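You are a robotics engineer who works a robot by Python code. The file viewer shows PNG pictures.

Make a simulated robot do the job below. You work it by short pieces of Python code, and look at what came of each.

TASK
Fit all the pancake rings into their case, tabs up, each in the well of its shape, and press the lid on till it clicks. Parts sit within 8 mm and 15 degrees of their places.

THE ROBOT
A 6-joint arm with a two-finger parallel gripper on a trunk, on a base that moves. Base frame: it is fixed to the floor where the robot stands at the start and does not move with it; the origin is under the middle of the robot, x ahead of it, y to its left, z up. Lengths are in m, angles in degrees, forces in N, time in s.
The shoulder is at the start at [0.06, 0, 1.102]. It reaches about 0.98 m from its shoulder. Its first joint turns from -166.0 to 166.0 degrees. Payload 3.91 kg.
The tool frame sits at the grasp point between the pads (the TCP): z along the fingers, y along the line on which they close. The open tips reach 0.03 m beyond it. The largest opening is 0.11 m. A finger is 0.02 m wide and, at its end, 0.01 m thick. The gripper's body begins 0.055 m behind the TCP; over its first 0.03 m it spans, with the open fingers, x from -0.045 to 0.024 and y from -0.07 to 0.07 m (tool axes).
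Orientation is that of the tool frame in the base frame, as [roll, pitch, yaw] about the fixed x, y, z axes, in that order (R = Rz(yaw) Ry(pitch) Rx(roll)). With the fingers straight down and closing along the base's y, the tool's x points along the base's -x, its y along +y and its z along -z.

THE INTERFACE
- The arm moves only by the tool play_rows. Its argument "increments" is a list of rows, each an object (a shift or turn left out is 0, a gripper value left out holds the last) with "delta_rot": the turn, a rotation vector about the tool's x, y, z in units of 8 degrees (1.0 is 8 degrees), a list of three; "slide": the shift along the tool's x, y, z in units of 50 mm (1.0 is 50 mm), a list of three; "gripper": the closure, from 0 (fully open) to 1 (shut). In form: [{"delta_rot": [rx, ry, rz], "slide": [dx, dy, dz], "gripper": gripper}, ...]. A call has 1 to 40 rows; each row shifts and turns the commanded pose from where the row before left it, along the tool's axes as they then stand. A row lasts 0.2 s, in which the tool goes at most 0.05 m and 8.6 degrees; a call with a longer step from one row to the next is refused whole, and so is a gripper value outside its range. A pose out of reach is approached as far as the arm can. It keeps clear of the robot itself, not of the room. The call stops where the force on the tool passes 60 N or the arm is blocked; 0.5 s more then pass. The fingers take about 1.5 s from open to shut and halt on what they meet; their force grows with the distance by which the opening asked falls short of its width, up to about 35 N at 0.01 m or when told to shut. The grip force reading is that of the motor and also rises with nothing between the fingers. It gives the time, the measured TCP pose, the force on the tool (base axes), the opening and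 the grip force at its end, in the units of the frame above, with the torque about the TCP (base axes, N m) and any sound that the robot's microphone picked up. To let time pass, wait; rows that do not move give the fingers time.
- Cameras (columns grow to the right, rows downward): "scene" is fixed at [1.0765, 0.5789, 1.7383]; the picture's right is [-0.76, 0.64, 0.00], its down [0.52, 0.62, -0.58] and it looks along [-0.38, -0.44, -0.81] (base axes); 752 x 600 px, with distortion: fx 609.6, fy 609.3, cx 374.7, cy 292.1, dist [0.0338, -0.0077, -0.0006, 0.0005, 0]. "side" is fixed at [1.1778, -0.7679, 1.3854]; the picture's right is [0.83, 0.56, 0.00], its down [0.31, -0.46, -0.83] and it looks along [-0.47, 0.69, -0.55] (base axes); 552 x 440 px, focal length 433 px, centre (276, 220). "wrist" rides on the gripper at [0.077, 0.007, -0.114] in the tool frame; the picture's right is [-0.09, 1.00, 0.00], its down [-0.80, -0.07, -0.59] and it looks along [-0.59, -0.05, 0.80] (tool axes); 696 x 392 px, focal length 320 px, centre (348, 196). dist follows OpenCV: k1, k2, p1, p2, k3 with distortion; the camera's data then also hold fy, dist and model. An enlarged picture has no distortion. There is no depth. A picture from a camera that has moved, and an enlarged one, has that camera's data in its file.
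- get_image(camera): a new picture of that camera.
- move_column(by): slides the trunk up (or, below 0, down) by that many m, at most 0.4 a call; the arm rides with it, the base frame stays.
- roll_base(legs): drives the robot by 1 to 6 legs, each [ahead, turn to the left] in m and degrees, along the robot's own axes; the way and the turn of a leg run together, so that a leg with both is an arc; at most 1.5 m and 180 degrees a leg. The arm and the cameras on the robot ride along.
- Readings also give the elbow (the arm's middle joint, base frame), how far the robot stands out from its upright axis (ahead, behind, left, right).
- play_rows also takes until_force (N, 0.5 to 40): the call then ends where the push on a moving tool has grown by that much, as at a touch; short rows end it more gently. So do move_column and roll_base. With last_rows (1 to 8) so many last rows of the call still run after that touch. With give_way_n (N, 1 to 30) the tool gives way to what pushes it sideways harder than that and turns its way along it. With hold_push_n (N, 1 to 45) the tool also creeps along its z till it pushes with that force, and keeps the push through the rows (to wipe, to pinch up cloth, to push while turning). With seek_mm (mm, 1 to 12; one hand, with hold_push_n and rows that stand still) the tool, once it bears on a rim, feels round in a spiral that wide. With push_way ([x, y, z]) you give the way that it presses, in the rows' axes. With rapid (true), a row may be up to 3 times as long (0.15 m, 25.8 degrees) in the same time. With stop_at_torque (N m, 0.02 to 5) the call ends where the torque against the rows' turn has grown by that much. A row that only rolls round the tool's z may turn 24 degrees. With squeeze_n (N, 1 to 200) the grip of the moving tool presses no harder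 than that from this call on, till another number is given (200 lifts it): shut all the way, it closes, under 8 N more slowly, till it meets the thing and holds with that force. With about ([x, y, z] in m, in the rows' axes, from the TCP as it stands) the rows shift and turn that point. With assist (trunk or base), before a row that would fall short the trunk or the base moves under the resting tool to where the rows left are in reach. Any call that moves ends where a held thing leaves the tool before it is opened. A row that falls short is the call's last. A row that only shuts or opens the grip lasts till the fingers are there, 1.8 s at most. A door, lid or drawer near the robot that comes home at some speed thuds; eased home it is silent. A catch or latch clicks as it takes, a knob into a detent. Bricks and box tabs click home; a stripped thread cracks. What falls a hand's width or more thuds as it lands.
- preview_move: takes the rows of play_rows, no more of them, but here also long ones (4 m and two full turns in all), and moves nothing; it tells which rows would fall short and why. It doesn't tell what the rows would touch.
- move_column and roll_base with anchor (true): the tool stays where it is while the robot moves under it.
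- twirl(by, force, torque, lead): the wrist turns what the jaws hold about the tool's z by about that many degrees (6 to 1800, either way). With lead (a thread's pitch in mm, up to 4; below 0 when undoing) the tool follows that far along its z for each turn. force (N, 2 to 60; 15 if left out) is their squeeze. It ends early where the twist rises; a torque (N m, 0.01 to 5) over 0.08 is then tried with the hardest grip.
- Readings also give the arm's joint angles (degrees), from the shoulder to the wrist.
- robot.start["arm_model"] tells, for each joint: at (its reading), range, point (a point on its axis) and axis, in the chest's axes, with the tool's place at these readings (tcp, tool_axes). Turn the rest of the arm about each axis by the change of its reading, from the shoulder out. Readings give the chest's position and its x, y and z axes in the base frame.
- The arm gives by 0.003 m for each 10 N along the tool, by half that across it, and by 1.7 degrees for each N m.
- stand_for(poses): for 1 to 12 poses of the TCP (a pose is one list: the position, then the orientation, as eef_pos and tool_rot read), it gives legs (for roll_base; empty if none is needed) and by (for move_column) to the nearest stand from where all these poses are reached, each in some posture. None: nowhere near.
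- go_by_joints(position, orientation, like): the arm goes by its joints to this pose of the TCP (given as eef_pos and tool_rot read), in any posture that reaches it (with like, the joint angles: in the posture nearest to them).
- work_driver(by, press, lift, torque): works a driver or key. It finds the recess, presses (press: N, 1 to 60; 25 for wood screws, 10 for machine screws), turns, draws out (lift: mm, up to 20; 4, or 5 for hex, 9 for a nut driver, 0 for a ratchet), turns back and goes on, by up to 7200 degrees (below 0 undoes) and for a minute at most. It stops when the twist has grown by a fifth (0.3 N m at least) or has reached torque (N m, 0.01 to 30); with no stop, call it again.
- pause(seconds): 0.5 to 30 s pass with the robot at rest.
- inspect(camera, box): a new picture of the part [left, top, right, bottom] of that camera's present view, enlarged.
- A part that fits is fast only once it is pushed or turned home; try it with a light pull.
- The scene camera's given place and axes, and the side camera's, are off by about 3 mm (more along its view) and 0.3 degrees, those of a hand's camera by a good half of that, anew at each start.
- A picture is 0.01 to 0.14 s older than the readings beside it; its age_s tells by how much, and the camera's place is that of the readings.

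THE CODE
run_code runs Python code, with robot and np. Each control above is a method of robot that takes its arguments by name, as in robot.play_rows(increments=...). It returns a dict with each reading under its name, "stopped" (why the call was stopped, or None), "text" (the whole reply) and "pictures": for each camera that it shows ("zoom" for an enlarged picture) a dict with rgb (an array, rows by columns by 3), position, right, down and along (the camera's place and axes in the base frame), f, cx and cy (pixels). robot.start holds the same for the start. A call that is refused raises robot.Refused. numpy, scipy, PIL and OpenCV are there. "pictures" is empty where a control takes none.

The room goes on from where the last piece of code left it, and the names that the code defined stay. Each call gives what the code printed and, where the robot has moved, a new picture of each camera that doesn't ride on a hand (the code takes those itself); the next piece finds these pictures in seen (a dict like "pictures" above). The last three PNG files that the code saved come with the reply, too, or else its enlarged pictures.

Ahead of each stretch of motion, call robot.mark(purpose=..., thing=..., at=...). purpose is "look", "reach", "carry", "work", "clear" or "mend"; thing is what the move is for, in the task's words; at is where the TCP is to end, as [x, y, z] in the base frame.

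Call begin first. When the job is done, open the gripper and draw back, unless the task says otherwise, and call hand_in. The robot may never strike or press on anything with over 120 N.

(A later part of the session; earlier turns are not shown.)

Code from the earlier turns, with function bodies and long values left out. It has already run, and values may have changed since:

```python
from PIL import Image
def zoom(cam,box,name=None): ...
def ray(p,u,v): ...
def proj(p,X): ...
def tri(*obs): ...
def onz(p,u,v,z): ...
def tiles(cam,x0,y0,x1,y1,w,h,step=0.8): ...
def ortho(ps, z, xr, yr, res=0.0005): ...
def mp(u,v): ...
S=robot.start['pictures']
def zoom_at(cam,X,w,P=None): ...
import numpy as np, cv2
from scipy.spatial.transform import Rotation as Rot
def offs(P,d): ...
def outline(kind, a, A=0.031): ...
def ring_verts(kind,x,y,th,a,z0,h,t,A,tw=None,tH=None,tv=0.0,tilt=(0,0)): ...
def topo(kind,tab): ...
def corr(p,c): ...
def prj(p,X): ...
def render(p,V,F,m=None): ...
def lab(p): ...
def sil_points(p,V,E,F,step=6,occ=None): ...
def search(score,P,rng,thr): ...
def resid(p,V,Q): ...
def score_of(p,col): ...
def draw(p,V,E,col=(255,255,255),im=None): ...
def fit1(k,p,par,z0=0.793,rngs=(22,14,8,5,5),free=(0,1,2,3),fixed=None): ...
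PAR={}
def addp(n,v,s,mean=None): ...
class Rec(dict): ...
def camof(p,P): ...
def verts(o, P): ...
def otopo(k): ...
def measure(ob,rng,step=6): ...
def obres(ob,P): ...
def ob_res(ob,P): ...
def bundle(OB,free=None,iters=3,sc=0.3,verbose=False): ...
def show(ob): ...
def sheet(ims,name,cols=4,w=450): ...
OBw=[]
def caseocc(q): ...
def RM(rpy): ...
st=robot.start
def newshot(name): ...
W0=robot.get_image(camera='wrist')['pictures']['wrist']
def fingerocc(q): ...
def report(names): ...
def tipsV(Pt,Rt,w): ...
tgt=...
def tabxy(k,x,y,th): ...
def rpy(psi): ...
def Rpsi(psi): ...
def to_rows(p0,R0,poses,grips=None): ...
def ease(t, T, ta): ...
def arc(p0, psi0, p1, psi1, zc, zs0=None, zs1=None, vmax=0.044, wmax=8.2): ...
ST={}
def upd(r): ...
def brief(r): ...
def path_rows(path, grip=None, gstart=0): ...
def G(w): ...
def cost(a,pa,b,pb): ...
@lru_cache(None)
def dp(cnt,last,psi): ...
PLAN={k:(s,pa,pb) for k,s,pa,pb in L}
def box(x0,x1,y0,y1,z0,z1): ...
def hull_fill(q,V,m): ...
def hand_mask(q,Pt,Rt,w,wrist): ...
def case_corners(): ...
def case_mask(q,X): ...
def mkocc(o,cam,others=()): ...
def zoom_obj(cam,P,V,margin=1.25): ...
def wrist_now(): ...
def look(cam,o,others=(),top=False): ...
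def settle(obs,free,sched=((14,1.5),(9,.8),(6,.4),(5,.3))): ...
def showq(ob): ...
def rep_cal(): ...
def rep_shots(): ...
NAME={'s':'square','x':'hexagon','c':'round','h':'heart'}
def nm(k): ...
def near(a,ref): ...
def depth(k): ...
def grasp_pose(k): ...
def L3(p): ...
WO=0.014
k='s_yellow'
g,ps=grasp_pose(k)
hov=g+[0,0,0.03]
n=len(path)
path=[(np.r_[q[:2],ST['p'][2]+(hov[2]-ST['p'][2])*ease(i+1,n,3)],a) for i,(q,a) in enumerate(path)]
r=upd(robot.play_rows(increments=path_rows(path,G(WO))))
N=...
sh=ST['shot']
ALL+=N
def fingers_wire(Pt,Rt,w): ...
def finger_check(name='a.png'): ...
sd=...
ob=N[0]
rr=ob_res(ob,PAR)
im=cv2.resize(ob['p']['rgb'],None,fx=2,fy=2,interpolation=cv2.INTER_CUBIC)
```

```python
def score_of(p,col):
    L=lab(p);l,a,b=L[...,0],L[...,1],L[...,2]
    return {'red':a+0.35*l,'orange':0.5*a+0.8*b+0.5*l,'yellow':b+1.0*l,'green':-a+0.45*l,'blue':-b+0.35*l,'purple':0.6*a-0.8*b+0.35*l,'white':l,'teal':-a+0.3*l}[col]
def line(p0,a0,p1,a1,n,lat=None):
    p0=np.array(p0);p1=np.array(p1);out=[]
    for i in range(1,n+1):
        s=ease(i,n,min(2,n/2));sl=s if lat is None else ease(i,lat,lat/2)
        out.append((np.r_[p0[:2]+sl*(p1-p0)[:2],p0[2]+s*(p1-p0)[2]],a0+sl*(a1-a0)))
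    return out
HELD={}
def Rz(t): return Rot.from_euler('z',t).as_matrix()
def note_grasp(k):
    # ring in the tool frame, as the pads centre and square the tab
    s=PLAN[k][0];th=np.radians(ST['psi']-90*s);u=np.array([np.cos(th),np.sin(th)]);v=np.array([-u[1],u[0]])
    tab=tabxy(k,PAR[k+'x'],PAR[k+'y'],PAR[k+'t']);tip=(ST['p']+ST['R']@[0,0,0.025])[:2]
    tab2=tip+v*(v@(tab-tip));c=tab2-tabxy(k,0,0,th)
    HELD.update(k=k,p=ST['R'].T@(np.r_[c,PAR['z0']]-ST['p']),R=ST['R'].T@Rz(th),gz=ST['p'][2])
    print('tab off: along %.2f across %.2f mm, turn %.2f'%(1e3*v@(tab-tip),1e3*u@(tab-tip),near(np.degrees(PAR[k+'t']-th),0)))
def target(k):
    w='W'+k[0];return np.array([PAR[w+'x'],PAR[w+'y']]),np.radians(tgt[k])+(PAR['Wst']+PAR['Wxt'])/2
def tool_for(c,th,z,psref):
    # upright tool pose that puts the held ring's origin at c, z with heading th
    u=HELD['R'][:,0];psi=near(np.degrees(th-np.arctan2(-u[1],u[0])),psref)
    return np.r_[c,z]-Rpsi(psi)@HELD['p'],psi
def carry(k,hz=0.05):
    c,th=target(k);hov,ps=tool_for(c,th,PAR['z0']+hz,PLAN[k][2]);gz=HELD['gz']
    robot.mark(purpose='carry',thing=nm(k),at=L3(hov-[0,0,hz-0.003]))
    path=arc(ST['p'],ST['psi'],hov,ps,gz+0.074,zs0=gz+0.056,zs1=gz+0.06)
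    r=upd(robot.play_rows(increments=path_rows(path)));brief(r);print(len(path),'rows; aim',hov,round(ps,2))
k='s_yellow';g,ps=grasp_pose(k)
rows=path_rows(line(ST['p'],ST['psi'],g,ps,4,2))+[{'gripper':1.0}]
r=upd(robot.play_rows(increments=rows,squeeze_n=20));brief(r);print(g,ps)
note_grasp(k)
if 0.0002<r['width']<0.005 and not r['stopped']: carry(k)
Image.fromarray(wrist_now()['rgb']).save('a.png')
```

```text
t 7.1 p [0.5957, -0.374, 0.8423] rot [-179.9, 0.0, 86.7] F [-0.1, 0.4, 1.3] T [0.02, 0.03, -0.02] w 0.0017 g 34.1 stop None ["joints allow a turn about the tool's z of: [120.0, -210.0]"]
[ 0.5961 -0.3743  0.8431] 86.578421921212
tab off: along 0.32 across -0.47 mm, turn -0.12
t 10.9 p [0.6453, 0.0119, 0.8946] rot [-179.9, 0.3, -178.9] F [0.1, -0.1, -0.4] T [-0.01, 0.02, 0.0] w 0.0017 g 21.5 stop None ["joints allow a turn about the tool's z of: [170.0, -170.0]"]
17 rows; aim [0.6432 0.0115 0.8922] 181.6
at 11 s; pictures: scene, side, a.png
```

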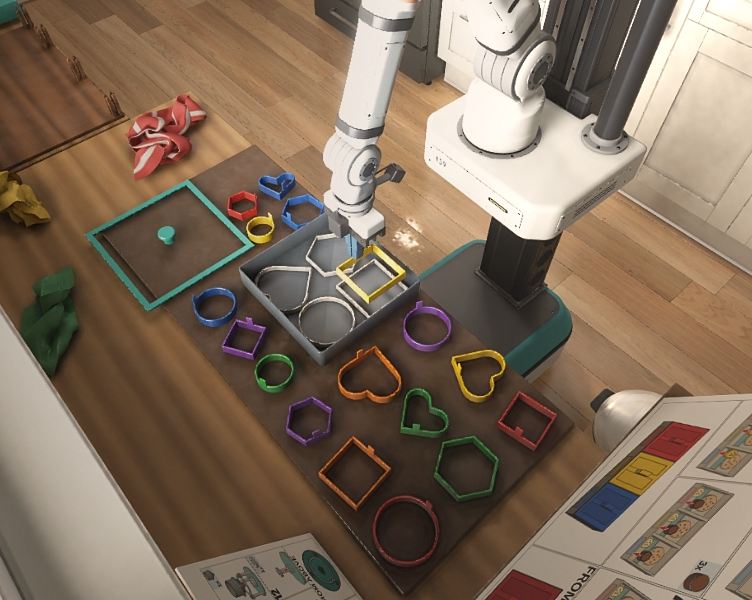

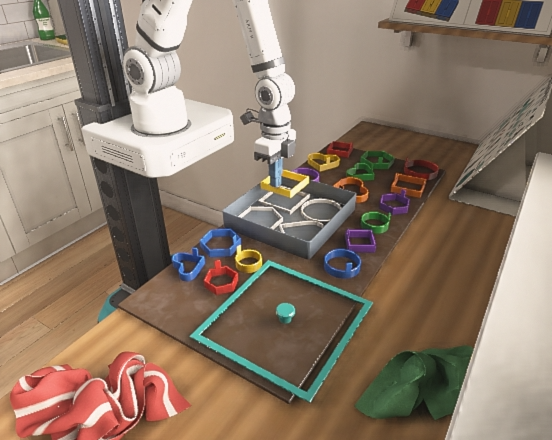

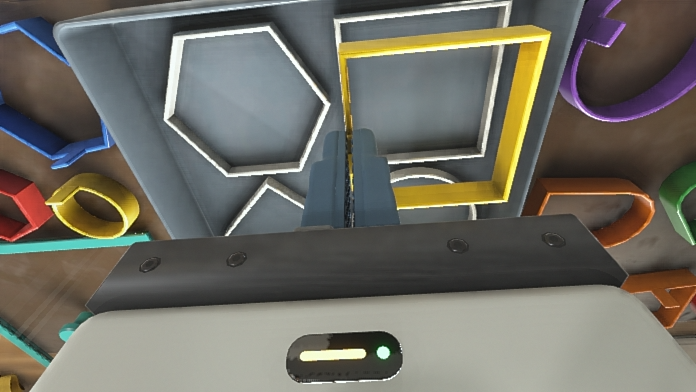

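```python
Rc0=np.stack([st['pictures']['wrist'][a] for a in('right','down','along')],1)
Rt0=RM(st['tool_rot']);HE_R=Rt0.T@Rc0;HE_p=Rt0.T@(st['pictures']['wrist']['position']-np.array(st['eef_pos']))
def tool_from(W):
    Rc=np.stack([W[a] for a in('right','down','along')],1);Rt=Rot.from_matrix(Rc@HE_R.T)
    return W['position']-Rt.as_matrix()@HE_p,Rt.as_euler('xyz',degrees=True)
print(tool_from(ST['W']),ST['p'])
r=robot.get_image(camera='wrist');print(r.keys(),tool_from(r['pictures']['wrist']))
PLACED=[]
def held_key(k):
    key=k+'H';X=ST['p']+ST['R']@HELD['p'];Rr=ST['R']@HELD['R'];th=np.arctan2(Rr[1,0],Rr[0,0])
    addp(key+'x',X[0],.003);addp(key+'y',X[1],.003);addp(key+'z',X[2]-PAR['z0'],.002);addp(key+'t',th,.03)
    addp(key+'p',Rr[2,0],.03);addp(key+'q',Rr[2,1],.03);return key
def hover_look(k,extra=(),fixed=True,name='a.png'):
    global sd
    key=held_key(k);o=(k,key);pred=[PAR[key+s] for s in 'xyztpq']
    N=look('wrist',o);Nw=[]
    sh=ST['shot']
    for kk in ['Ws','Wx','Wc','Wh']:
        ins=[p for p in PLACED if p[0]==kk[1]]
        if not ins: Nw+=look('wrist',(kk,kk),[o])
        else: Nw+=look('wrist',(ins[-1],ins[-1]+'P'),[o],top=True)
    for kk in extra: Nw+=look('wrist',(kk,kk),[o])
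    settle(Nw,lambda n:n.startswith(sh+'_'),((12,1.5),(8,.8),(5,.4)))
    if fixed: N+=look('scene',o)+look('side',o)
    settle(N,lambda n:n.startswith(key),((16,1.5),(10,.8),(6,.4),(5,.3)))
    ALL.extend(N+Nw);sd=bundle(ALL,iters=2)
    for ob in N+Nw: measure(ob,5)
    sd=bundle(ALL,iters=2)
    print([(ob['o'][1],len(ob['Q']),round(ob.get('med',0),2)) for ob in N+Nw])
    d=np.array([PAR[key+s] for s in 'xyztpq'])-pred
    print('held - predicted: mm',np.round(d[:3]*1e3,2),'deg',np.round(np.degrees(d[3:]),2),'tilt',np.round(np.degrees([PAR[key+'p'],PAR[key+'q']]),2))
    c,th=target(k);print('held - target mm',np.round(1e3*(np.array([PAR[key+'x'],PAR[key+'y']])-c),2),'deg',round(near(np.degrees(PAR[key+'t']-th),0),2),'height',round(PAR[key+'z']*1e3,2))
    print('shot',np.round([PAR[sh+'_%d'%j]*1000 for j in range(6)],2))
    sheet([showq(ob) for ob in N+Nw if len(ob['Q'])>5][:6],name,3,560)
hover_look('s_yellow',['c_purple','c_yellow','x_blue','h_orange']);rep_cal();rep_shots()
```

```text
(array([0.6436, 0.0139, 0.8942]), array([-179.896 ,    0.2697, -178.7704])) [0.6453 0.0119 0.8946]
dict_keys(['stopped', 'text', 'taken', 'pictures']) (array([0.6436, 0.0139, 0.8942]), array([-179.896 ,    0.2697, -178.7704]))
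[('s_yellowH', 288, 0.06), ('s_yellowH', 267, 0.05), ('s_yellowH', 142, 0.09), ('Ws', 126, 0.04), ('Wx', 160, 0.05), ('Wc', 29, 0.05), ('Wh', 44, 0.02), ('c_purple', 199, 0.05), ('c_yellow', 274, 0.06), ('x_blue', 143, 0.07), ('h_orange', 162, 0.08)]
held - predicted: mm [-0.45  0.05 -1.2 ] deg [0.13 0.11 0.09] tilt [0.11 0.39]
held - target mm [ 2.48 -1.05] deg -0.41 height 51.11
shot [-0.63  0.01  0.13  0.57 -1.17 -0.32]
z0 789.17(1.20) | h 18.50(0.06) | t 2.89(0.06) | tw 11.33(0.10) | tH 19.09(0.09) | wh 11.44(0.07) | wrist0 -0.80(0.29) | wrist1 0.23(0.72) | wrist2 0.78(0.96) | wrist3 1.19(0.61) | wrist4 2.20(0.65) | wrist5 -0.50(0.78) | Wsx 642.13(0.40) | Wsy 56.40(0.40)
0 [ 0.32 -0.26 -0.44  0.66  0.16  0.14]
1 [ 0.31  0.1   0.58 -0.73  1.33  0.03]
2 [-0.05  0.17 -0.24 -0.31  0.04  0.07]
3 [-0.63  0.01  0.13  0.57 -1.17 -0.32]
at 11 s; pictures: a.png
```

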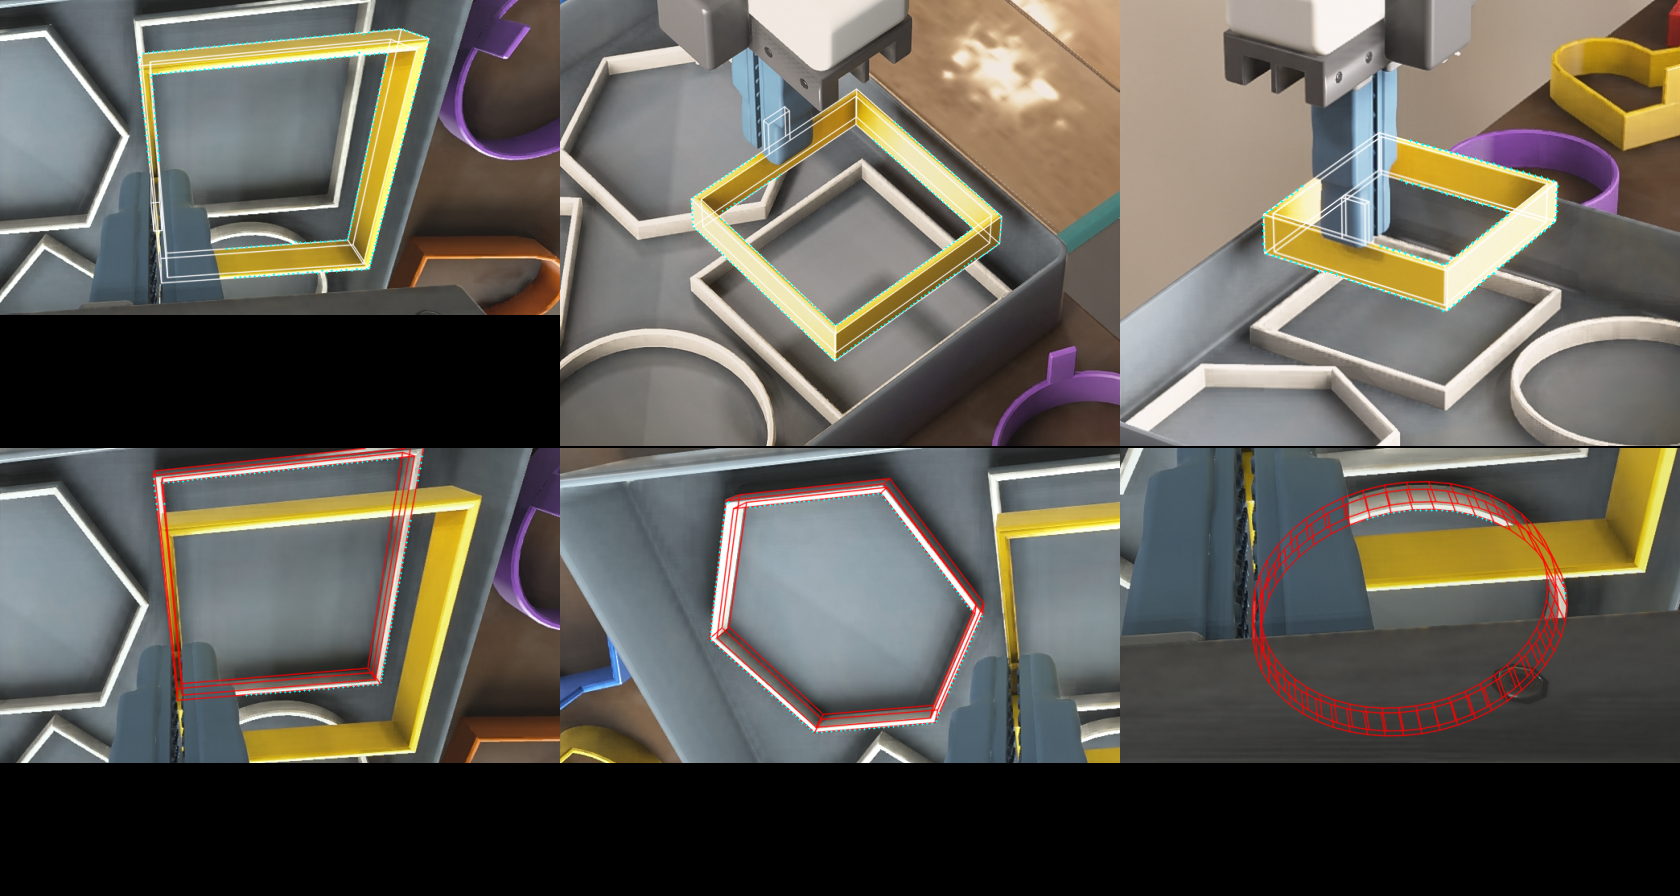

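```python
reads={'S0':([0.4263,-0.2405,1.0575],[-179.9,0,-180]),'S1':([0.6375,-0.2404,1.0576],[-179.9,0,-180]),'S2':([0.5956,-0.3735,0.8738],[-179.9,0,86.7]),'S3':([0.6453,0.0119,0.8946],[-179.9,0.3,-178.9])}
done=set()
for ob in ALL:
    s=ob['p'].get('shot')
    if s and s not in done:
        done.add(s);p=ob['p'];R=RM(reads[s][1]);print(s,p['position'],R.T@(p['position']-reads[s][0]),R.T@p['along'],R.T@p['right'])
print(W0['position'],st['pictures']['wrist']['position'],W0['along'],st['pictures']['wrist']['along'])
print(ST['r']['text'])
```

```text
S0 [ 0.3507 -0.2355  1.1717] [ 0.0756  0.0048 -0.1142] [-0.5925 -0.0513  0.8039] [-0.0879  0.9961 -0.0011]
S1 [ 0.5594 -0.2348  1.1724] [ 0.0781  0.0054 -0.1148] [-0.5919 -0.0535  0.8042] [-0.0889  0.996   0.0009]
S2 [ 0.6061 -0.2977  0.9881] [ 0.0763  0.0059 -0.1143] [-0.5896 -0.0536  0.8059] [-0.0908  0.9959 -0.0001]
S3 [0.5674 0.0173 1.008 ] [ 0.0772  0.0067 -0.1138] [-0.5922 -0.0501  0.8042] [-0.0856  0.9963 -0.0011]
[ 0.3507 -0.2355  1.1717] [ 0.3507 -0.2355  1.1717] [ 0.5925 -0.0527 -0.8038] [ 0.5925 -0.0527 -0.8038]
t: 10.9
eef_pos: [0.6453, 0.0119, 0.8946]
tool_rot: [-179.9, 0.3, -178.9]
ft_force: [0.1, -0.1, -0.4]
ft_torque: [-0.01, 0.02, 0.0]
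width: 0.0017
grip_force: 21.5
joint angles: [-1.9, 28.0, 0.0, 133.4, -0.2, 18.3, 0.8]
elbow: [0.4904, 0.0066, 1.4379]
joints allow a turn about the tool's z of: [170.0, -170.0]
trunk travel left (down, up): [-0.527, 0.083]
robot x, y, heading: [0.2054, 0.0005, -0.2]
stands out: [0.481, 0.26, 0.263, 0.263]
chest position: [0.2114, 0.0001, 1.1025]
chest axes: [[1.0, 0.0, -0.0001], [0.0, 1.0, -0.0001], [0.0001, 0.0001, 1.0]]
at 11 s; pictures: none, as the robot has not moved
```

```python
def T(p,R): M=np.eye(4);M[:3,:3]=R;M[:3,3]=p;return M
C=T([0.6382,-0.2408,1.0578],Rpsi(180))
seq=[(([0.6375,-0.2404,1.0576],[-179.9,0,-180]),([0.5965,-0.3725,0.8743],86.577)),
(([0.5956,-0.3735,0.8738],[-179.9,0,86.7]),([0.5961,-0.3743,0.8431],86.578)),
(([0.5957,-0.374,0.8423],[-179.9,0,86.7]),([0.6432,0.0115,0.8922],181.6))]
for (p,o),(q,a) in seq:
    C=C@np.linalg.inv(T(p,RM(o)))@T(q,Rpsi(a));print(C[:3,3],Rot.from_matrix(C[:3,:3]).as_euler('xyz',degrees=True))
HEn=np.array([0.077,0.0066,-0.114])
done=set()
for ob in ALL:
    s=ob['p'].get('shot')
    if s and s not in done:
        done.add(s);p=corr(ob['p'],np.array([PAR[s+'_%d'%i] for i in range(6)]));R=RM(reads[s][1])
        Rc=np.stack([p[a] for a in('right','down','along')],1)
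        print(s,p['position']-R@HEn,reads[s],Rot.from_matrix(Rc@HE_R.T).as_euler('xyz',degrees=True))
```

```text
[ 0.5972 -0.3726  0.8743] [-179.994    -0.0998   86.577 ]
[ 0.5978 -0.3733  0.8436] [179.9062  -0.1     86.455 ]
[0.6467 0.0119 0.8942] [ 179.9169    0.2017 -178.6453]
S0 [ 0.4273 -0.2419  1.0579] ([0.4263, -0.2405, 1.0575], [-179.9, 0, -180]) [-179.9153   -0.0364  179.9988]
S1 [ 0.6368 -0.2413  1.058 ] ([0.6375, -0.2404, 1.0576], [-179.9, 0, -180]) [-179.8452    0.0088  179.9868]
S2 [ 0.5948 -0.3742  0.8744] ([0.5956, -0.3735, 0.8738], [-179.9, 0, 86.7]) [-179.8622   -0.1744   86.5271]
S3 [0.6452 0.0114 0.8943] ([0.6453, 0.0119, 0.8946], [-179.9, 0.3, -178.9]) [-179.8343    0.2316 -178.7956]
at 11 s; pictures: none, as the robot has not moved
```

```python
CMD={'p':np.array([0.6453,0.0116,0.8943]),'R':RM([179.95,0.22,-178.75])}
def sync():
    ST['p']=CMD['p'].copy();ST['R']=CMD['R'].copy()
    ST['psi']=near(np.degrees(np.arctan2(ST['R'][1,0],ST['R'][0,0])),ST['psi'])
sync()
LOG=[]
def play(rows,quiet=False,**kw):
    r=robot.play_rows(increments=rows,**kw);upd(r)
    p,R=CMD['p'].copy(),CMD['R'].copy()
    for w in rows:
        p=p+R@np.array(w.get('slide',[0,0,0]))*0.05;R=R@Rot.from_rotvec(np.radians(np.array(w.get('delta_rot',[0,0,0]))*8)).as_matrix()
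    e=ST['p']-p;er=Rot.from_matrix(ST['R']@R.T).as_rotvec()
    if r['stopped'] or np.linalg.norm(e)>0.004 or kw.get('hold_push_n'):
        CMD['p']=ST['p'].copy();CMD['R']=ST['R'].copy()
        if np.linalg.norm(er)<0.006: CMD['R']=R
        if np.linalg.norm(e[:2])<0.0015: CMD['p'][:2]=p[:2]
    else:
        CMD['p']=p+0.25*e;CMD['R']=Rot.from_rotvec(0.15*er).as_matrix()@R
    LOG.append((p,e,er))
    if not quiet: brief(r);print('   read-cmd mm',np.round(e*1e3,1),'deg',np.round(np.degrees(er),2))
    sync();return r
def update_held(k):
    key=k+'H';X=np.array([PAR[key+'x'],PAR[key+'y'],PAR['z0']+PAR[key+'z']])
    Rr=Rz(PAR[key+'t'])@Rot.from_rotvec([PAR[key+'q'],-PAR[key+'p'],0]).as_matrix()
    HELD['p']=ST['R'].T@(X-ST['p']);HELD['R']=ST['R'].T@Rr
def lower_path(p1,a1,slow=0.003,step=0.005):
    p0=ST['p'];a0=ST['psi'];D=p0[2]-p1[2]
    n=int(np.ceil((D-slow)/step));ds=[(D-slow)*(i+1)/n for i in range(n)]
    m=int(round(slow/0.001));ds+=[D-slow+slow*(i+1)/m for i in range(m)]
    out=[]
    for i,d in enumerate(ds):
        s=min(1,(i+1)/2);out.append((np.r_[p0[:2]+s*(p1-p0)[:2],p0[2]-d],a0+s*(a1-a0)))
    return out
k='s_yellow';update_held(k);c,th=target(k)
p1,a1=tool_for(c,th,PAR['z0']+0.0005,ST['psi']);print(p1,a1,HELD)
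r=play(path_rows(lower_path(p1,a1,slow=0.005)),until_force=2.5);print(r['text'])
Image.fromarray(wrist_now()['rgb']).save('a.png')
```

```text
[0.6433 0.0127 0.8437] 181.6567438762014 {'k': 's_yellow', 'p': array([-0.0001,  0.0437,  0.0541]), 'R': array([[ 0.0004, -1.    ,  0.003 ],
       [-1.    , -0.0003,  0.0028],
       [-0.0028, -0.003 , -1.    ]]), 'gz': np.float64(0.8423)}
t 13.7 p [0.6445, 0.0136, 0.8494] rot [-179.9, 0.2, -178.3] F [-0.5, 0.0, 0.6] T [0.01, 0.05, -0.01] w 0.0017 g 20.9 stop stopped in row 12: the force on the tool changed by as much as was asked; the commanded pose now lies on the row's line, as far along as the tool got ["joints allow a turn about the tool's z of: [170.0, -170.0]", "stopped in row 12: the force on the tool changed by as much as was asked; the commanded pose now lies on the row's line, as far along as the tool got"]
   read-cmd mm [1.2 0.9 5.7] deg [-0.09 -0.2   0.04]
t: 13.7
eef_pos: [0.6445, 0.0136, 0.8494]
tool_rot: [-179.9, 0.2, -178.3]
ft_force: [-0.5, 0.0, 0.6]
ft_torque: [0.01, 0.05, -0.01]
width: 0.0017
grip_force: 20.9
joint angles: [-2.0, 35.0, 0.0, 133.1, -0.3, 11.7, 0.6]
elbow: [0.5286, 0.009, 1.4093]
joints allow a turn about the tool's z of: [170.0, -170.0]
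trunk travel left (down, up): [-0.527, 0.083]
robot x, y, heading: [0.2054, 0.0005, -0.2]
stands out: [0.48, 0.26, 0.263, 0.263]
chest position: [0.2113, 0.0, 1.1025]
chest axes: [[1.0, 0.0, -0.0001], [0.0, 1.0, 0.0], [0.0001, 0.0, 1.0]]
stopped in row 12: the force on the tool changed by as much as was asked; the commanded pose now lies on the row's line, as far along as the tool got
at 14 s; pictures: scene, side, a.png
```

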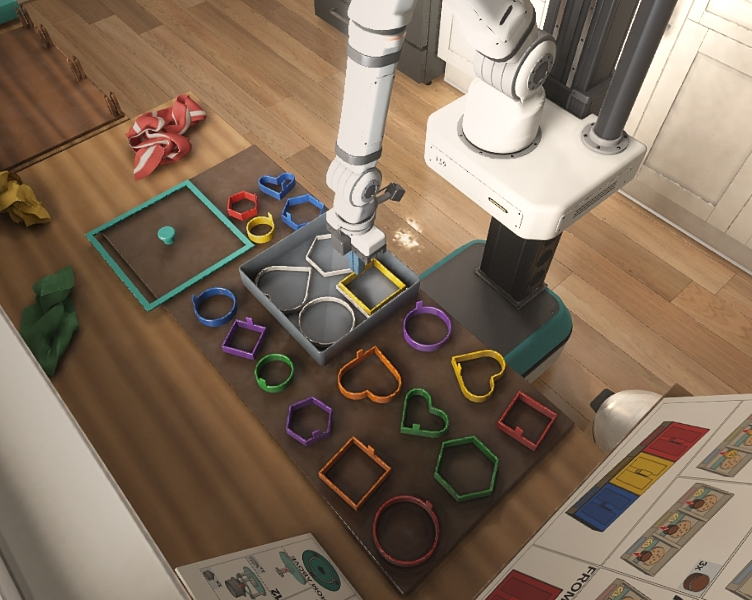

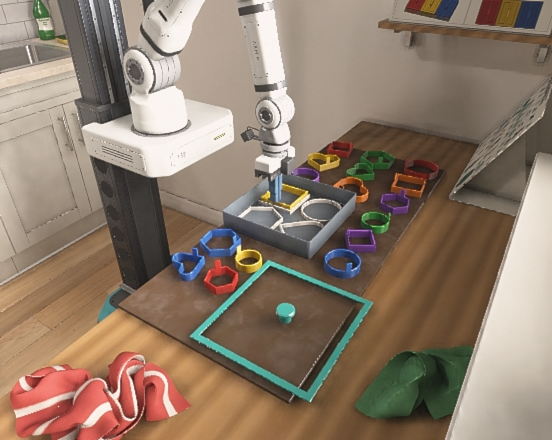

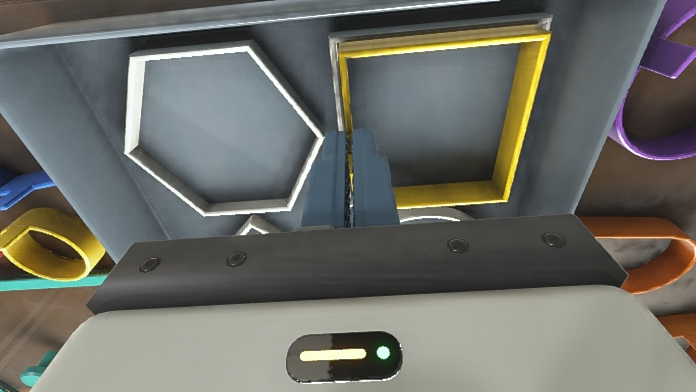

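```python
key='s_yellowP';X=ST['p']+ST['R']@HELD['p'];Rr=ST['R']@HELD['R']
for s,v,sg in zip('xyztpq',[X[0],X[1],X[2]-PAR['z0'],np.arctan2(Rr[1,0],Rr[0,0]),0,0],[.003,.003,.003,.03,.02,.02]): addp(key+s,v,sg)
print(X,X[2]-PAR['z0'])
o=('s_yellow',key);N=look('wrist',o,top=True)+look('scene',o,top=True)+look('side',o,top=True);Nw=look('wrist',('Wx','Wx'))+look('wrist',('c_yellow','c_yellow'))+look('wrist',('c_purple','c_purple'))
sh=ST['shot'];settle(N+Nw,lambda n:n.startswith(key) or n.startswith(sh+'_'))
print([(ob['o'][1],len(ob['Q']),round(ob.get('med',0),2)) for ob in N+Nw])
print(np.round([1e3*(PAR[key+'x']-PAR['Wsx']),1e3*(PAR[key+'y']-PAR['Wsy']),1e3*PAR[key+'z']],2),np.round(np.degrees([PAR[key+'t']-target('s_yellow')[1],PAR[key+'p'],PAR[key+'q']]),2))
print('shot',np.round([PAR[sh+'_%d'%j]*1000 for j in range(6)],2))
# floor height: fit the foot of the hexagon well
ob=Nw[0];q=camof(ob['p'],PAR)
for zb in (0.003,0.004,0.005,0.006):
    V=ring_verts('x',PAR['Wxx'],PAR['Wxy'],PAR['Wxt'],PAR['Wxa'],PAR['z0']+zb,PAR['wh']+0.003-zb,PAR['wt'],PAR['A'])
    E,F=topo('x',False);Pn=sil_points(q,V,E,F);foot=lambda i:(i<6)|(i>=18);Pn=Pn[foot(Pn[:,0])&foot(Pn[:,1])]
    Q=search(score_of(ob['p'],'white'),Pn,6,0.8);print(zb,len(Q),np.median(resid(q,V,Q)))
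sheet([N[0]['p']['rgb'],N[1]['p']['rgb'],N[2]['p']['rgb'],showq(Nw[0])],'a.png',2,752)
```

```text
[0.6421 0.0564 0.7953] 0.006166809664645556
[('s_yellowP', 146, 0.07), ('s_yellowP', 116, 0.06), ('s_yellowP', 56, 0.07), ('Wx', 152, 0.07), ('c_yellow', 147, 0.12), ('c_purple', 125, 0.12)]
[0.47 0.31 5.99] [-359.83   -0.07    0.29]
shot [-0.1   0.7   1.26 -0.46 -0.08  0.38]
0.003 139 0.4440945935347271
0.004 155 0.15555541725929248
0.005 160 -0.1448501613279598
0.006 164 -0.4875998080087513
at 14 s; pictures: a.png
```

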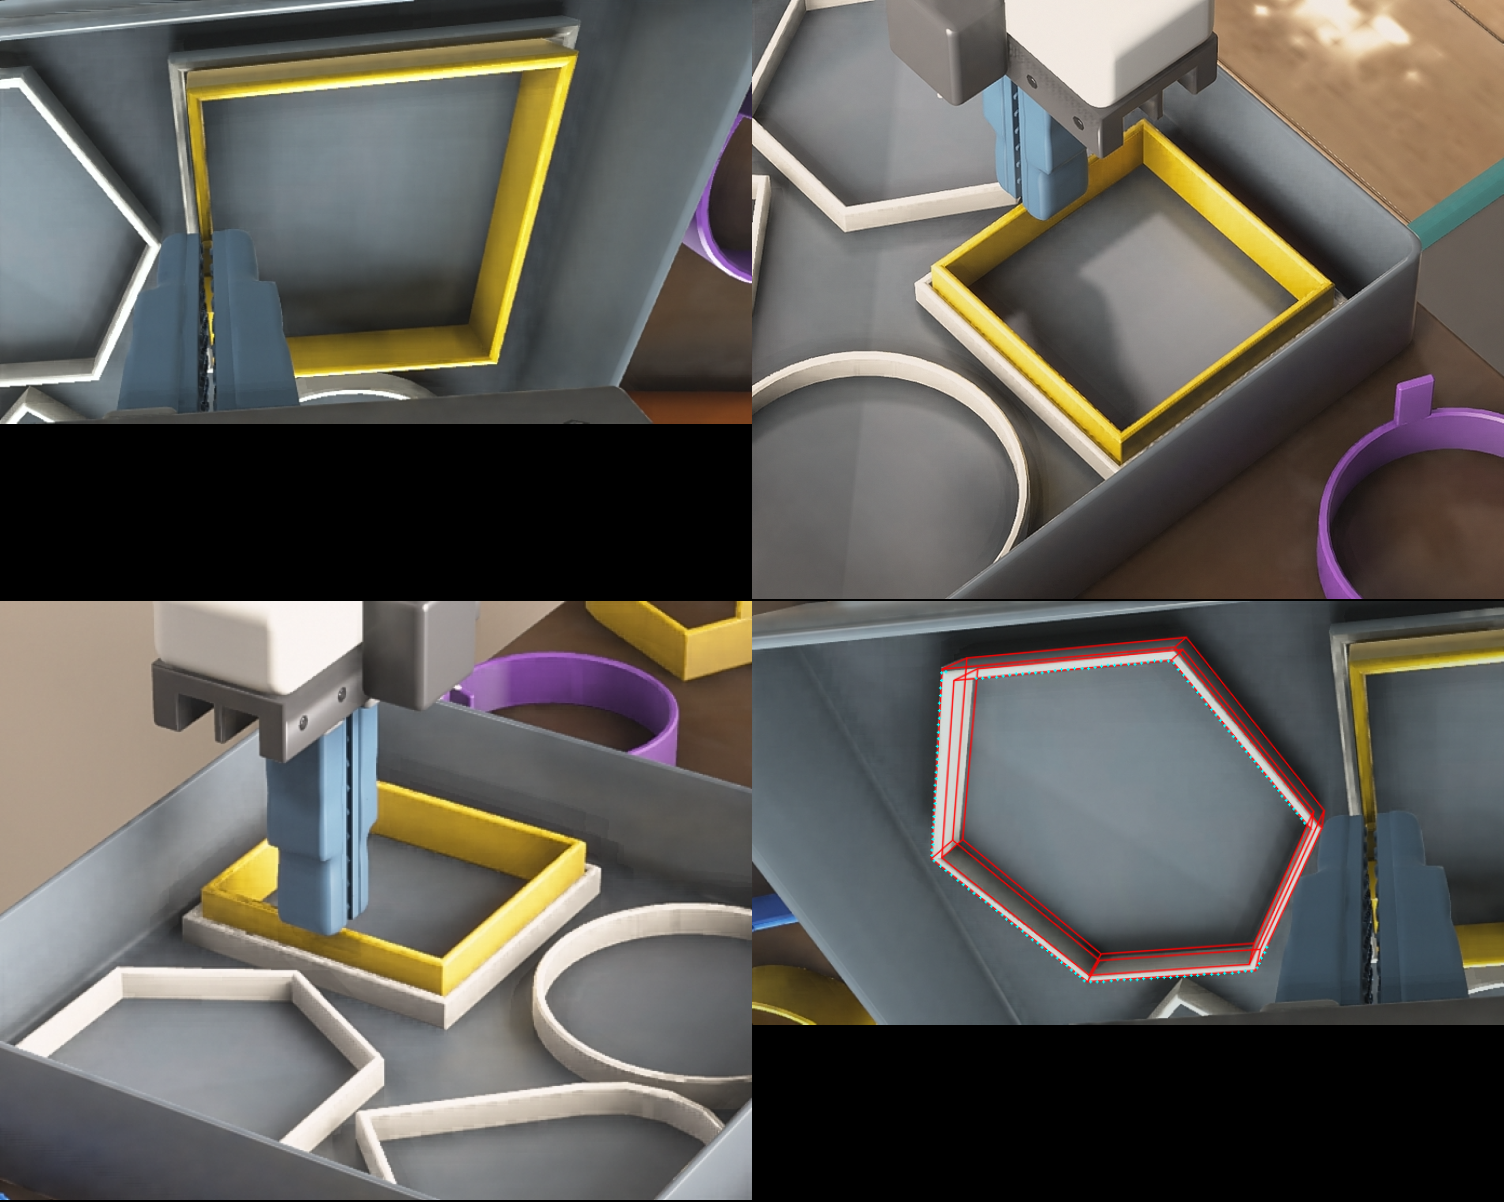

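```python
ALL.extend(Nw);WO=0.013;FLOOR=0.0045
def release(k,dz=0.0):
    robot.mark(purpose='clear',thing=nm(k),at=L3(ST['p']-[0,0,dz]))
    row={'gripper':G(WO)}
    rows=[row] if dz==0 else [{'slide':[0,0,dz/0.05]},row]
    r=play(rows,quiet=True);print('released: w',r['width'],'F',r['ft_force'],r['stopped'],[l for l in r['text'].split('\n') if 'sound' in l or 'hear' in l])
    if k not in PLACED: PLACED.append(k)
    HELD['last']=(k,ST['p']+ST['R']@HELD['p'],ST['R']@HELD['R'])
    return r['width']>0.009
def pick(k):
    g,ps=grasp_pose(k);z0=PAR['z0']
    robot.mark(purpose='reach',thing=nm(k),at=L3(g))
    path=arc(ST['p'],ST['psi'],g,ps,z0+0.105,zs0=z0+0.087,zs1=z0+0.085)
    rows=path_rows(path)+[{},{'gripper':1.0}]
    r=play(rows,squeeze_n=20);print(len(path),'rows')
    ok=0.0005<r['width']<0.004 and not r['stopped']
    if ok: note_grasp(k)
    return ok
def carry(k,hz=0.052):
    c,th=target(k);hov,ps=tool_for(c,th,PAR['z0']+hz,PLAN[k][2]);gz=HELD['gz']
    robot.mark(purpose='carry',thing=nm(k),at=L3(hov-[0,0,hz-FLOOR]))
    path=arc(ST['p'],ST['psi'],hov,ps,gz+0.074,zs0=gz+0.056,zs1=gz+0.06)
    r=play(path_rows(path));print(len(path),'rows');return not r['stopped']
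def check_placed(cams=('scene','side')):
    k,X,Rr=HELD['last'];key=k+'P'
    for s,v,sg in zip('xyztpq',[X[0],X[1],FLOOR,np.arctan2(Rr[1,0],Rr[0,0]),0,0],[.003,.003,.003,.03,.03,.03]): addp(key+s,v,sg)
    N=[]
    for c in cams: N+=look(c,(k,key),top=True)
    settle(N,lambda n:n.startswith(key),((8,.8),(6,.4),(5,.3)))
    c,th=target(k)
    print('PLACED',k,[(len(ob['Q']),round(ob.get('med',0),2)) for ob in N],'off mm',np.round([1e3*(PAR[key+'x']-c[0]),1e3*(PAR[key+'y']-c[1])],2),'z',round(1e3*PAR[key+'z'],2),'deg',np.round([near(np.degrees(PAR[key+'t']-th),0),np.degrees(PAR[key+'p']),np.degrees(PAR[key+'q'])],2))
    ALL.extend(N);return N
if release('s_yellow',0.001):
    k='c_red'
    if pick(k):
        Np=check_placed()
        Nw=[]
        for kk in ['s_orange','x_green']: Nw+=look('wrist',(kk,kk))
        sh=ST['shot'];settle(Nw,lambda n:n.startswith(sh+'_'));ALL.extend(Nw);print([(ob['o'][1],len(ob['Q']),round(ob.get('med',0),2)) for ob in Nw])
        Image.fromarray(ST['W']['rgb']).save('b.png')
        if carry(k): hover_look(k);rep_cal()
```

```text
released: w 0.0126 F [0.4, -0.5, -0.1] None []
t 19.3 p [0.8409, 0.4255, 0.8425] rot [-179.9, -0.3, -87.9] F [-1.0, -0.2, 1.0] T [0.03, 0.02, 0.04] w 0.0019 g 22.0 stop None ['mean force: [0.14, 0.03, 0.11]', "joints allow a turn about the tool's z of: [220.0, -110.0]"]
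   read-cmd mm [0.3 0.2 0.2] deg [-0.3  -0.11  0.13]
16 rows
tab off: along 0.03 across 0.08 mm, turn -0.02
PLACED s_yellow [(165, 0.06), (98, 0.03)] off mm [0.47 0.38] z 6.0 deg [ 0.15 -0.04  0.04]
[('x_green', 290, 0.14)]
t 22.6 p [0.7073, 0.0582, 0.8942] rot [-179.9, -0.1, -88.4] F [-0.2, -0.7, -0.3] T [-0.01, 0.02, 0.02] w 0.0019 g 21.2 stop None ["joints allow a turn about the tool's z of: [250.0, -90.0]"]
   read-cmd mm [-0.3 -0.  -0.1] deg [-0.1  -0.1  -0.04]
14 rows
[('c_redH', 237, 0.05), ('c_redH', 210, 0.04), ('c_redH', 152, 0.12), ('s_yellowP', 168, 0.04), ('Wc', 114, 0.1), ('Wh', 28, 0.12)]
held - predicted: mm [-0.54 -1.84  0.58] deg [ 0.13 -0.05 -0.14] tilt [-0.05 -0.17]
held - target mm [-0.06 -1.01] deg 0.14 height 52.56
shot [-0.29  0.41 -0.22 -0.48 -0.39 -0.06]
z0 789.52(1.17) | h 18.53(0.05) | t 2.91(0.05) | tw 11.32(0.09) | tH 19.09(0.08) | wh 11.43(0.06) | wrist0 -1.41(0.18) | wrist1 0.47(0.70) | wrist2 1.19(0.94) | wrist3 1.56(0.54) | wrist4 2.00(0.51) | wrist5 -0.31(0.55) | Wsx 641.77(0.17) | Wsy 55.55(0.17)
at 23 s; pictures: scene, side, b.png, a.png
```

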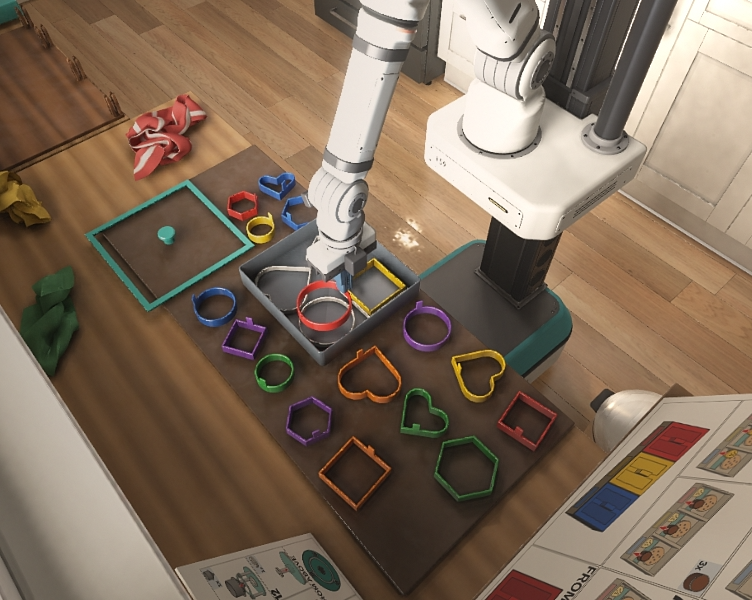

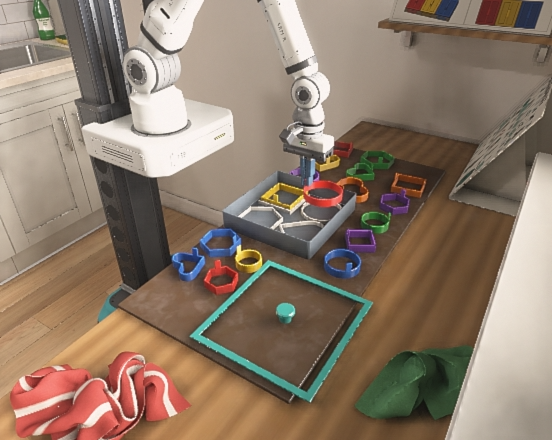

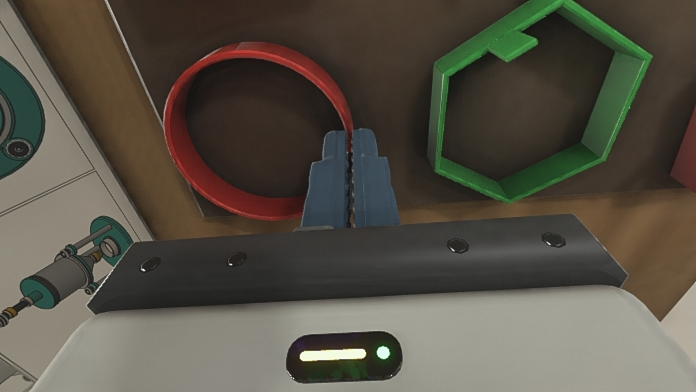

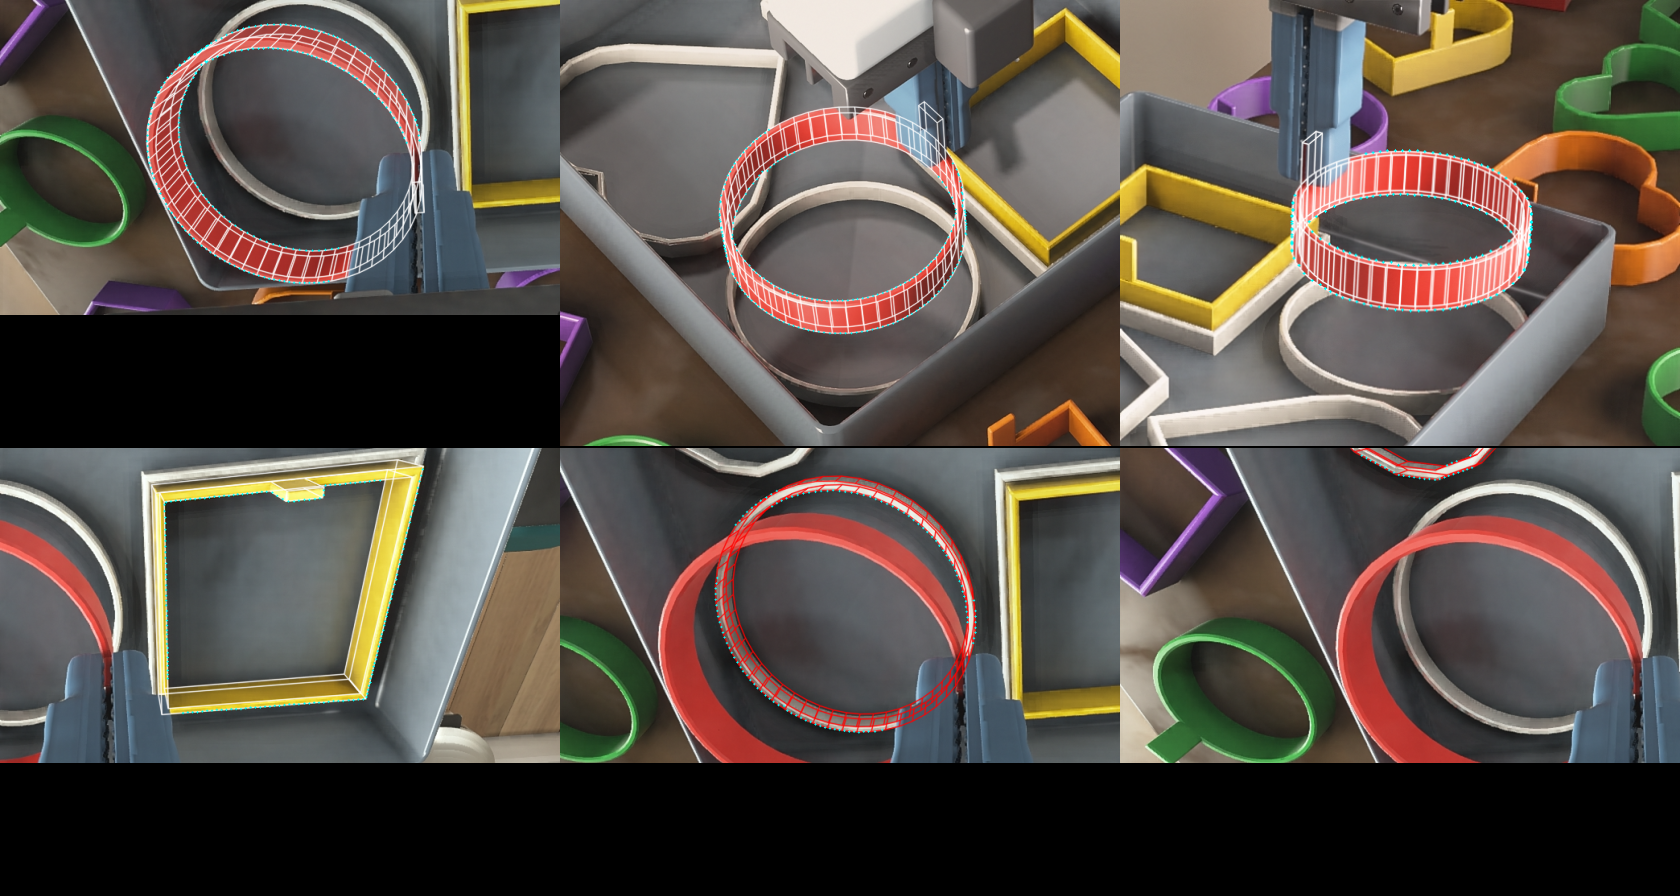

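```python
for ob in OBw:
    kk=ob['o'][0];q=camof(ob['p'],PAR);n=len(outline(kk[1],.03));E,F=topo(kk[1],False);out=[]
    for nmx,sel in(('outer',lambda i:i<n),('inner',lambda i:i>=3*n)):
        res=[]
        for zb in (0.004,0.006):
            V=ring_verts(kk[1],PAR[kk+'x'],PAR[kk+'y'],PAR[kk+'t'],PAR[kk+'a'],PAR['z0']+zb,PAR['wh']+0.003-zb,PAR['wt'],PAR['A'])
            Pn=sil_points(q,V,E,F,occ=case_mask(q,V.mean(0)));Pn=Pn[sel(Pn[:,0])&sel(Pn[:,1])]
            Q=search(score_of(ob['p'],'white'),Pn,8,2) if len(Pn) else Pn
            res.append(np.median(resid(q,V,Q)) if len(Q)>5 else np.nan)
        out.append((nmx,len(Q),round(4+2*res[0]/(res[0]-res[1]),2)))
    print(kk,ob['p']['cam'],out)
# ring's own foot in the well
ob=dict(Np[0]);ob['top']=False;measure(ob,8);rr=ob_res(ob,PAR);Q=ob['Q'];m=(Q[:,0]>=12)&(Q[:,0]<16)&(Q[:,1]>=12)&(Q[:,1]<16);print(np.median(rr[m]),m.sum())
sheet([Np[0]['p']['rgb'],Np[1]['p']['rgb']],'a.png',2,752)
```

```text
Wc scene [('outer', 12, np.float64(5.9)), ('inner', 74, np.float64(5.06))]
Wc side [('outer', 20, np.float64(5.1)), ('inner', 33, np.float64(4.92))]
Ws scene [('outer', 43, np.float64(5.24)), ('inner', 84, np.float64(5.37))]
Ws side [('outer', 47, np.float64(4.89)), ('inner', 39, np.float64(5.02))]
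Wx scene [('outer', 75, np.float64(4.95)), ('inner', 68, np.float64(5.2))]
Wx side [('outer', 11, np.float64(4.92)), ('inner', 44, np.float64(5.03))]
Wh scene [('outer', 54, np.float64(3.11)), ('inner', 57, np.float64(5.14))]
Wh side [('outer', 3, nan), ('inner', 38, np.float64(5.0))]
0.09803158403978873 70
at 23 s; pictures: a.png
```

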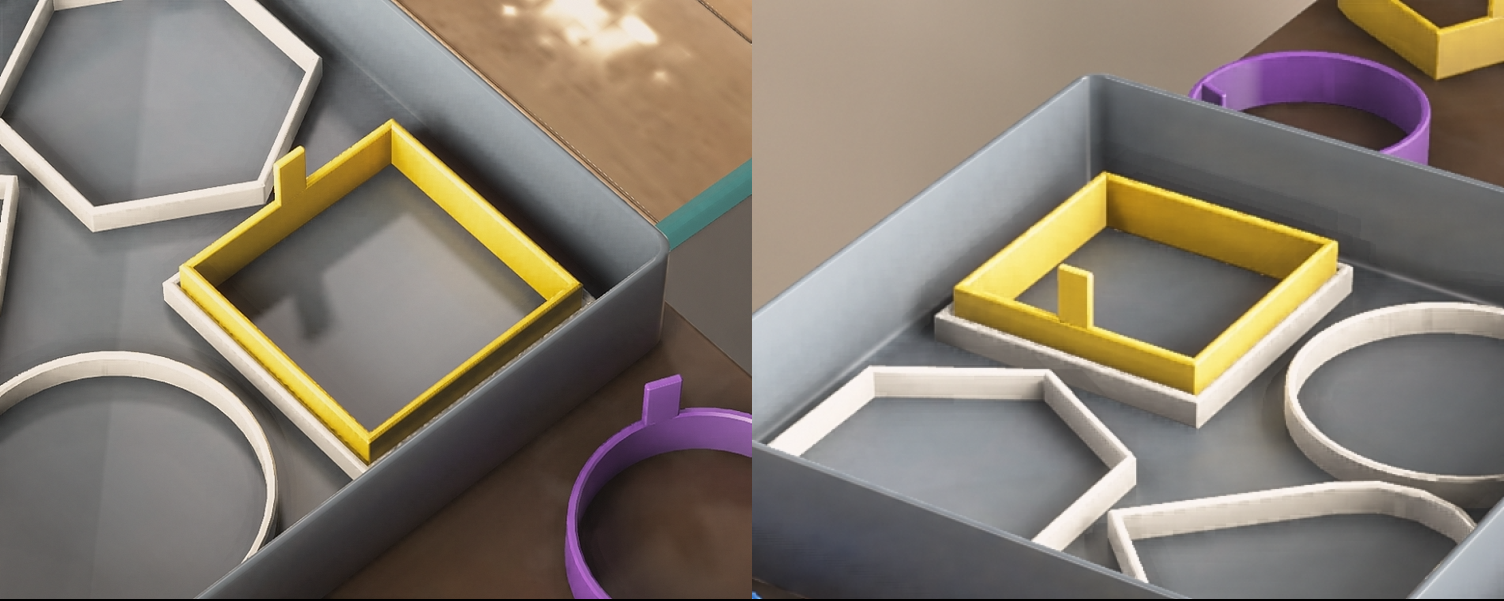

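```python
FLOOR=0.006
def lower(k,zb=None,bias=0.35):
    update_held(k);c,th=target(k)
    ins=[p for p in PLACED if p[0]==k[0]]
    if ins:   # lean a little toward the ring that it goes into
        key=ins[-1]+'P';c=c+bias*(np.array([PAR[key+'x'],PAR[key+'y']])-c)
        if k[0]!='c': th=th+bias*np.radians(near(np.degrees(PAR[key+'t']-target(ins[-1])[1]),0))
    p1,a1=tool_for(c,th,PAR['z0']+(FLOOR+0.0002 if zb is None else zb),ST['psi'])
    r=play(path_rows(lower_path(p1,a1,slow=0.002)),until_force=3.5)
    short=ST['p'][2]-p1[2];print('short by mm',round(short*1e3,2))
    return short<0.0015
def cycle(k_now,k_next):
    global Np
    if not lower(k_now): print('NOT DOWN');return
    if not release(k_now): print('NOT OPEN');return
    if not pick(k_next): print('PICK FAILED');return
    Np=check_placed();sheet([ob['p']['rgb'] for ob in Np]+[wrist_now()['rgb']],'b.png',3,560)
    if carry(k_next): hover_look(k_next)
cycle('c_red','s_orange')
```

```text
t 25.1 p [0.7092, 0.0596, 0.848] rot [-179.9, -0.1, -88.5] F [-0.7, 0.0, 0.1] T [0.03, 0.02, 0.02] w 0.0019 g 21.5 stop None ["joints allow a turn about the tool's z of: [250.0, -90.0]"]
   read-cmd mm [1.6 0.3 0. ] deg [-0.1  -0.1   0.01]
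short by mm 0.01
released: w 0.013 F [0.7, 0.5, -0.3] None []
t 30.0 p [0.8512, 0.3047, 0.8411] rot [179.9, -0.1, -81.2] F [-0.3, -0.9, 0.7] T [0.02, -0.02, -0.02] w 0.0017 g 22.0 stop None ['mean force: [-0.08, -0.17, 0.23]', "joints allow a turn about the tool's z of: [240.0, -100.0]"]
   read-cmd mm [-0.5  0.  -1.5] deg [-0.11  0.08  0.15]
12 rows
tab off: along 0.02 across -0.14 mm, turn -0.02
PLACED c_red [(88, 0.09), (70, 0.07)] off mm [0.27 0.73] z 6.02 deg [ 0.4  -0.08 -0.1 ]
t 33.1 p [0.6022, 0.055, 0.8922] rot [179.9, 0.3, -88.5] F [-1.1, 0.1, 0.2] T [0.01, -0.03, 0.02] w 0.0017 g 21.9 stop None ["joints allow a turn about the tool's z of: [250.0, -90.0]"]
   read-cmd mm [-1.1  0.5 -2. ] deg [ 0.3   0.11 -0.12]
13 rows
[('s_orangeH', 241, 0.04), ('s_orangeH', 204, 0.06), ('s_orangeH', 143, 0.08), ('s_yellowP', 139, 0.05), ('Wx', 8, 0.03), ('c_redP', 148, 0.05), ('Wh', 61, 0.05)]
held - predicted: mm [-1.94  0.41  0.83] deg [-0.11  0.1  -0.27] tilt [ 0.1  -0.33]
held - target mm [-2.23  0.49] deg -0.12 height 52.31
shot [ 0.22 -0.15 -0.19 -0.03 -0.02  0.46]
at 33 s; pictures: scene, side, b.png, a.png
```

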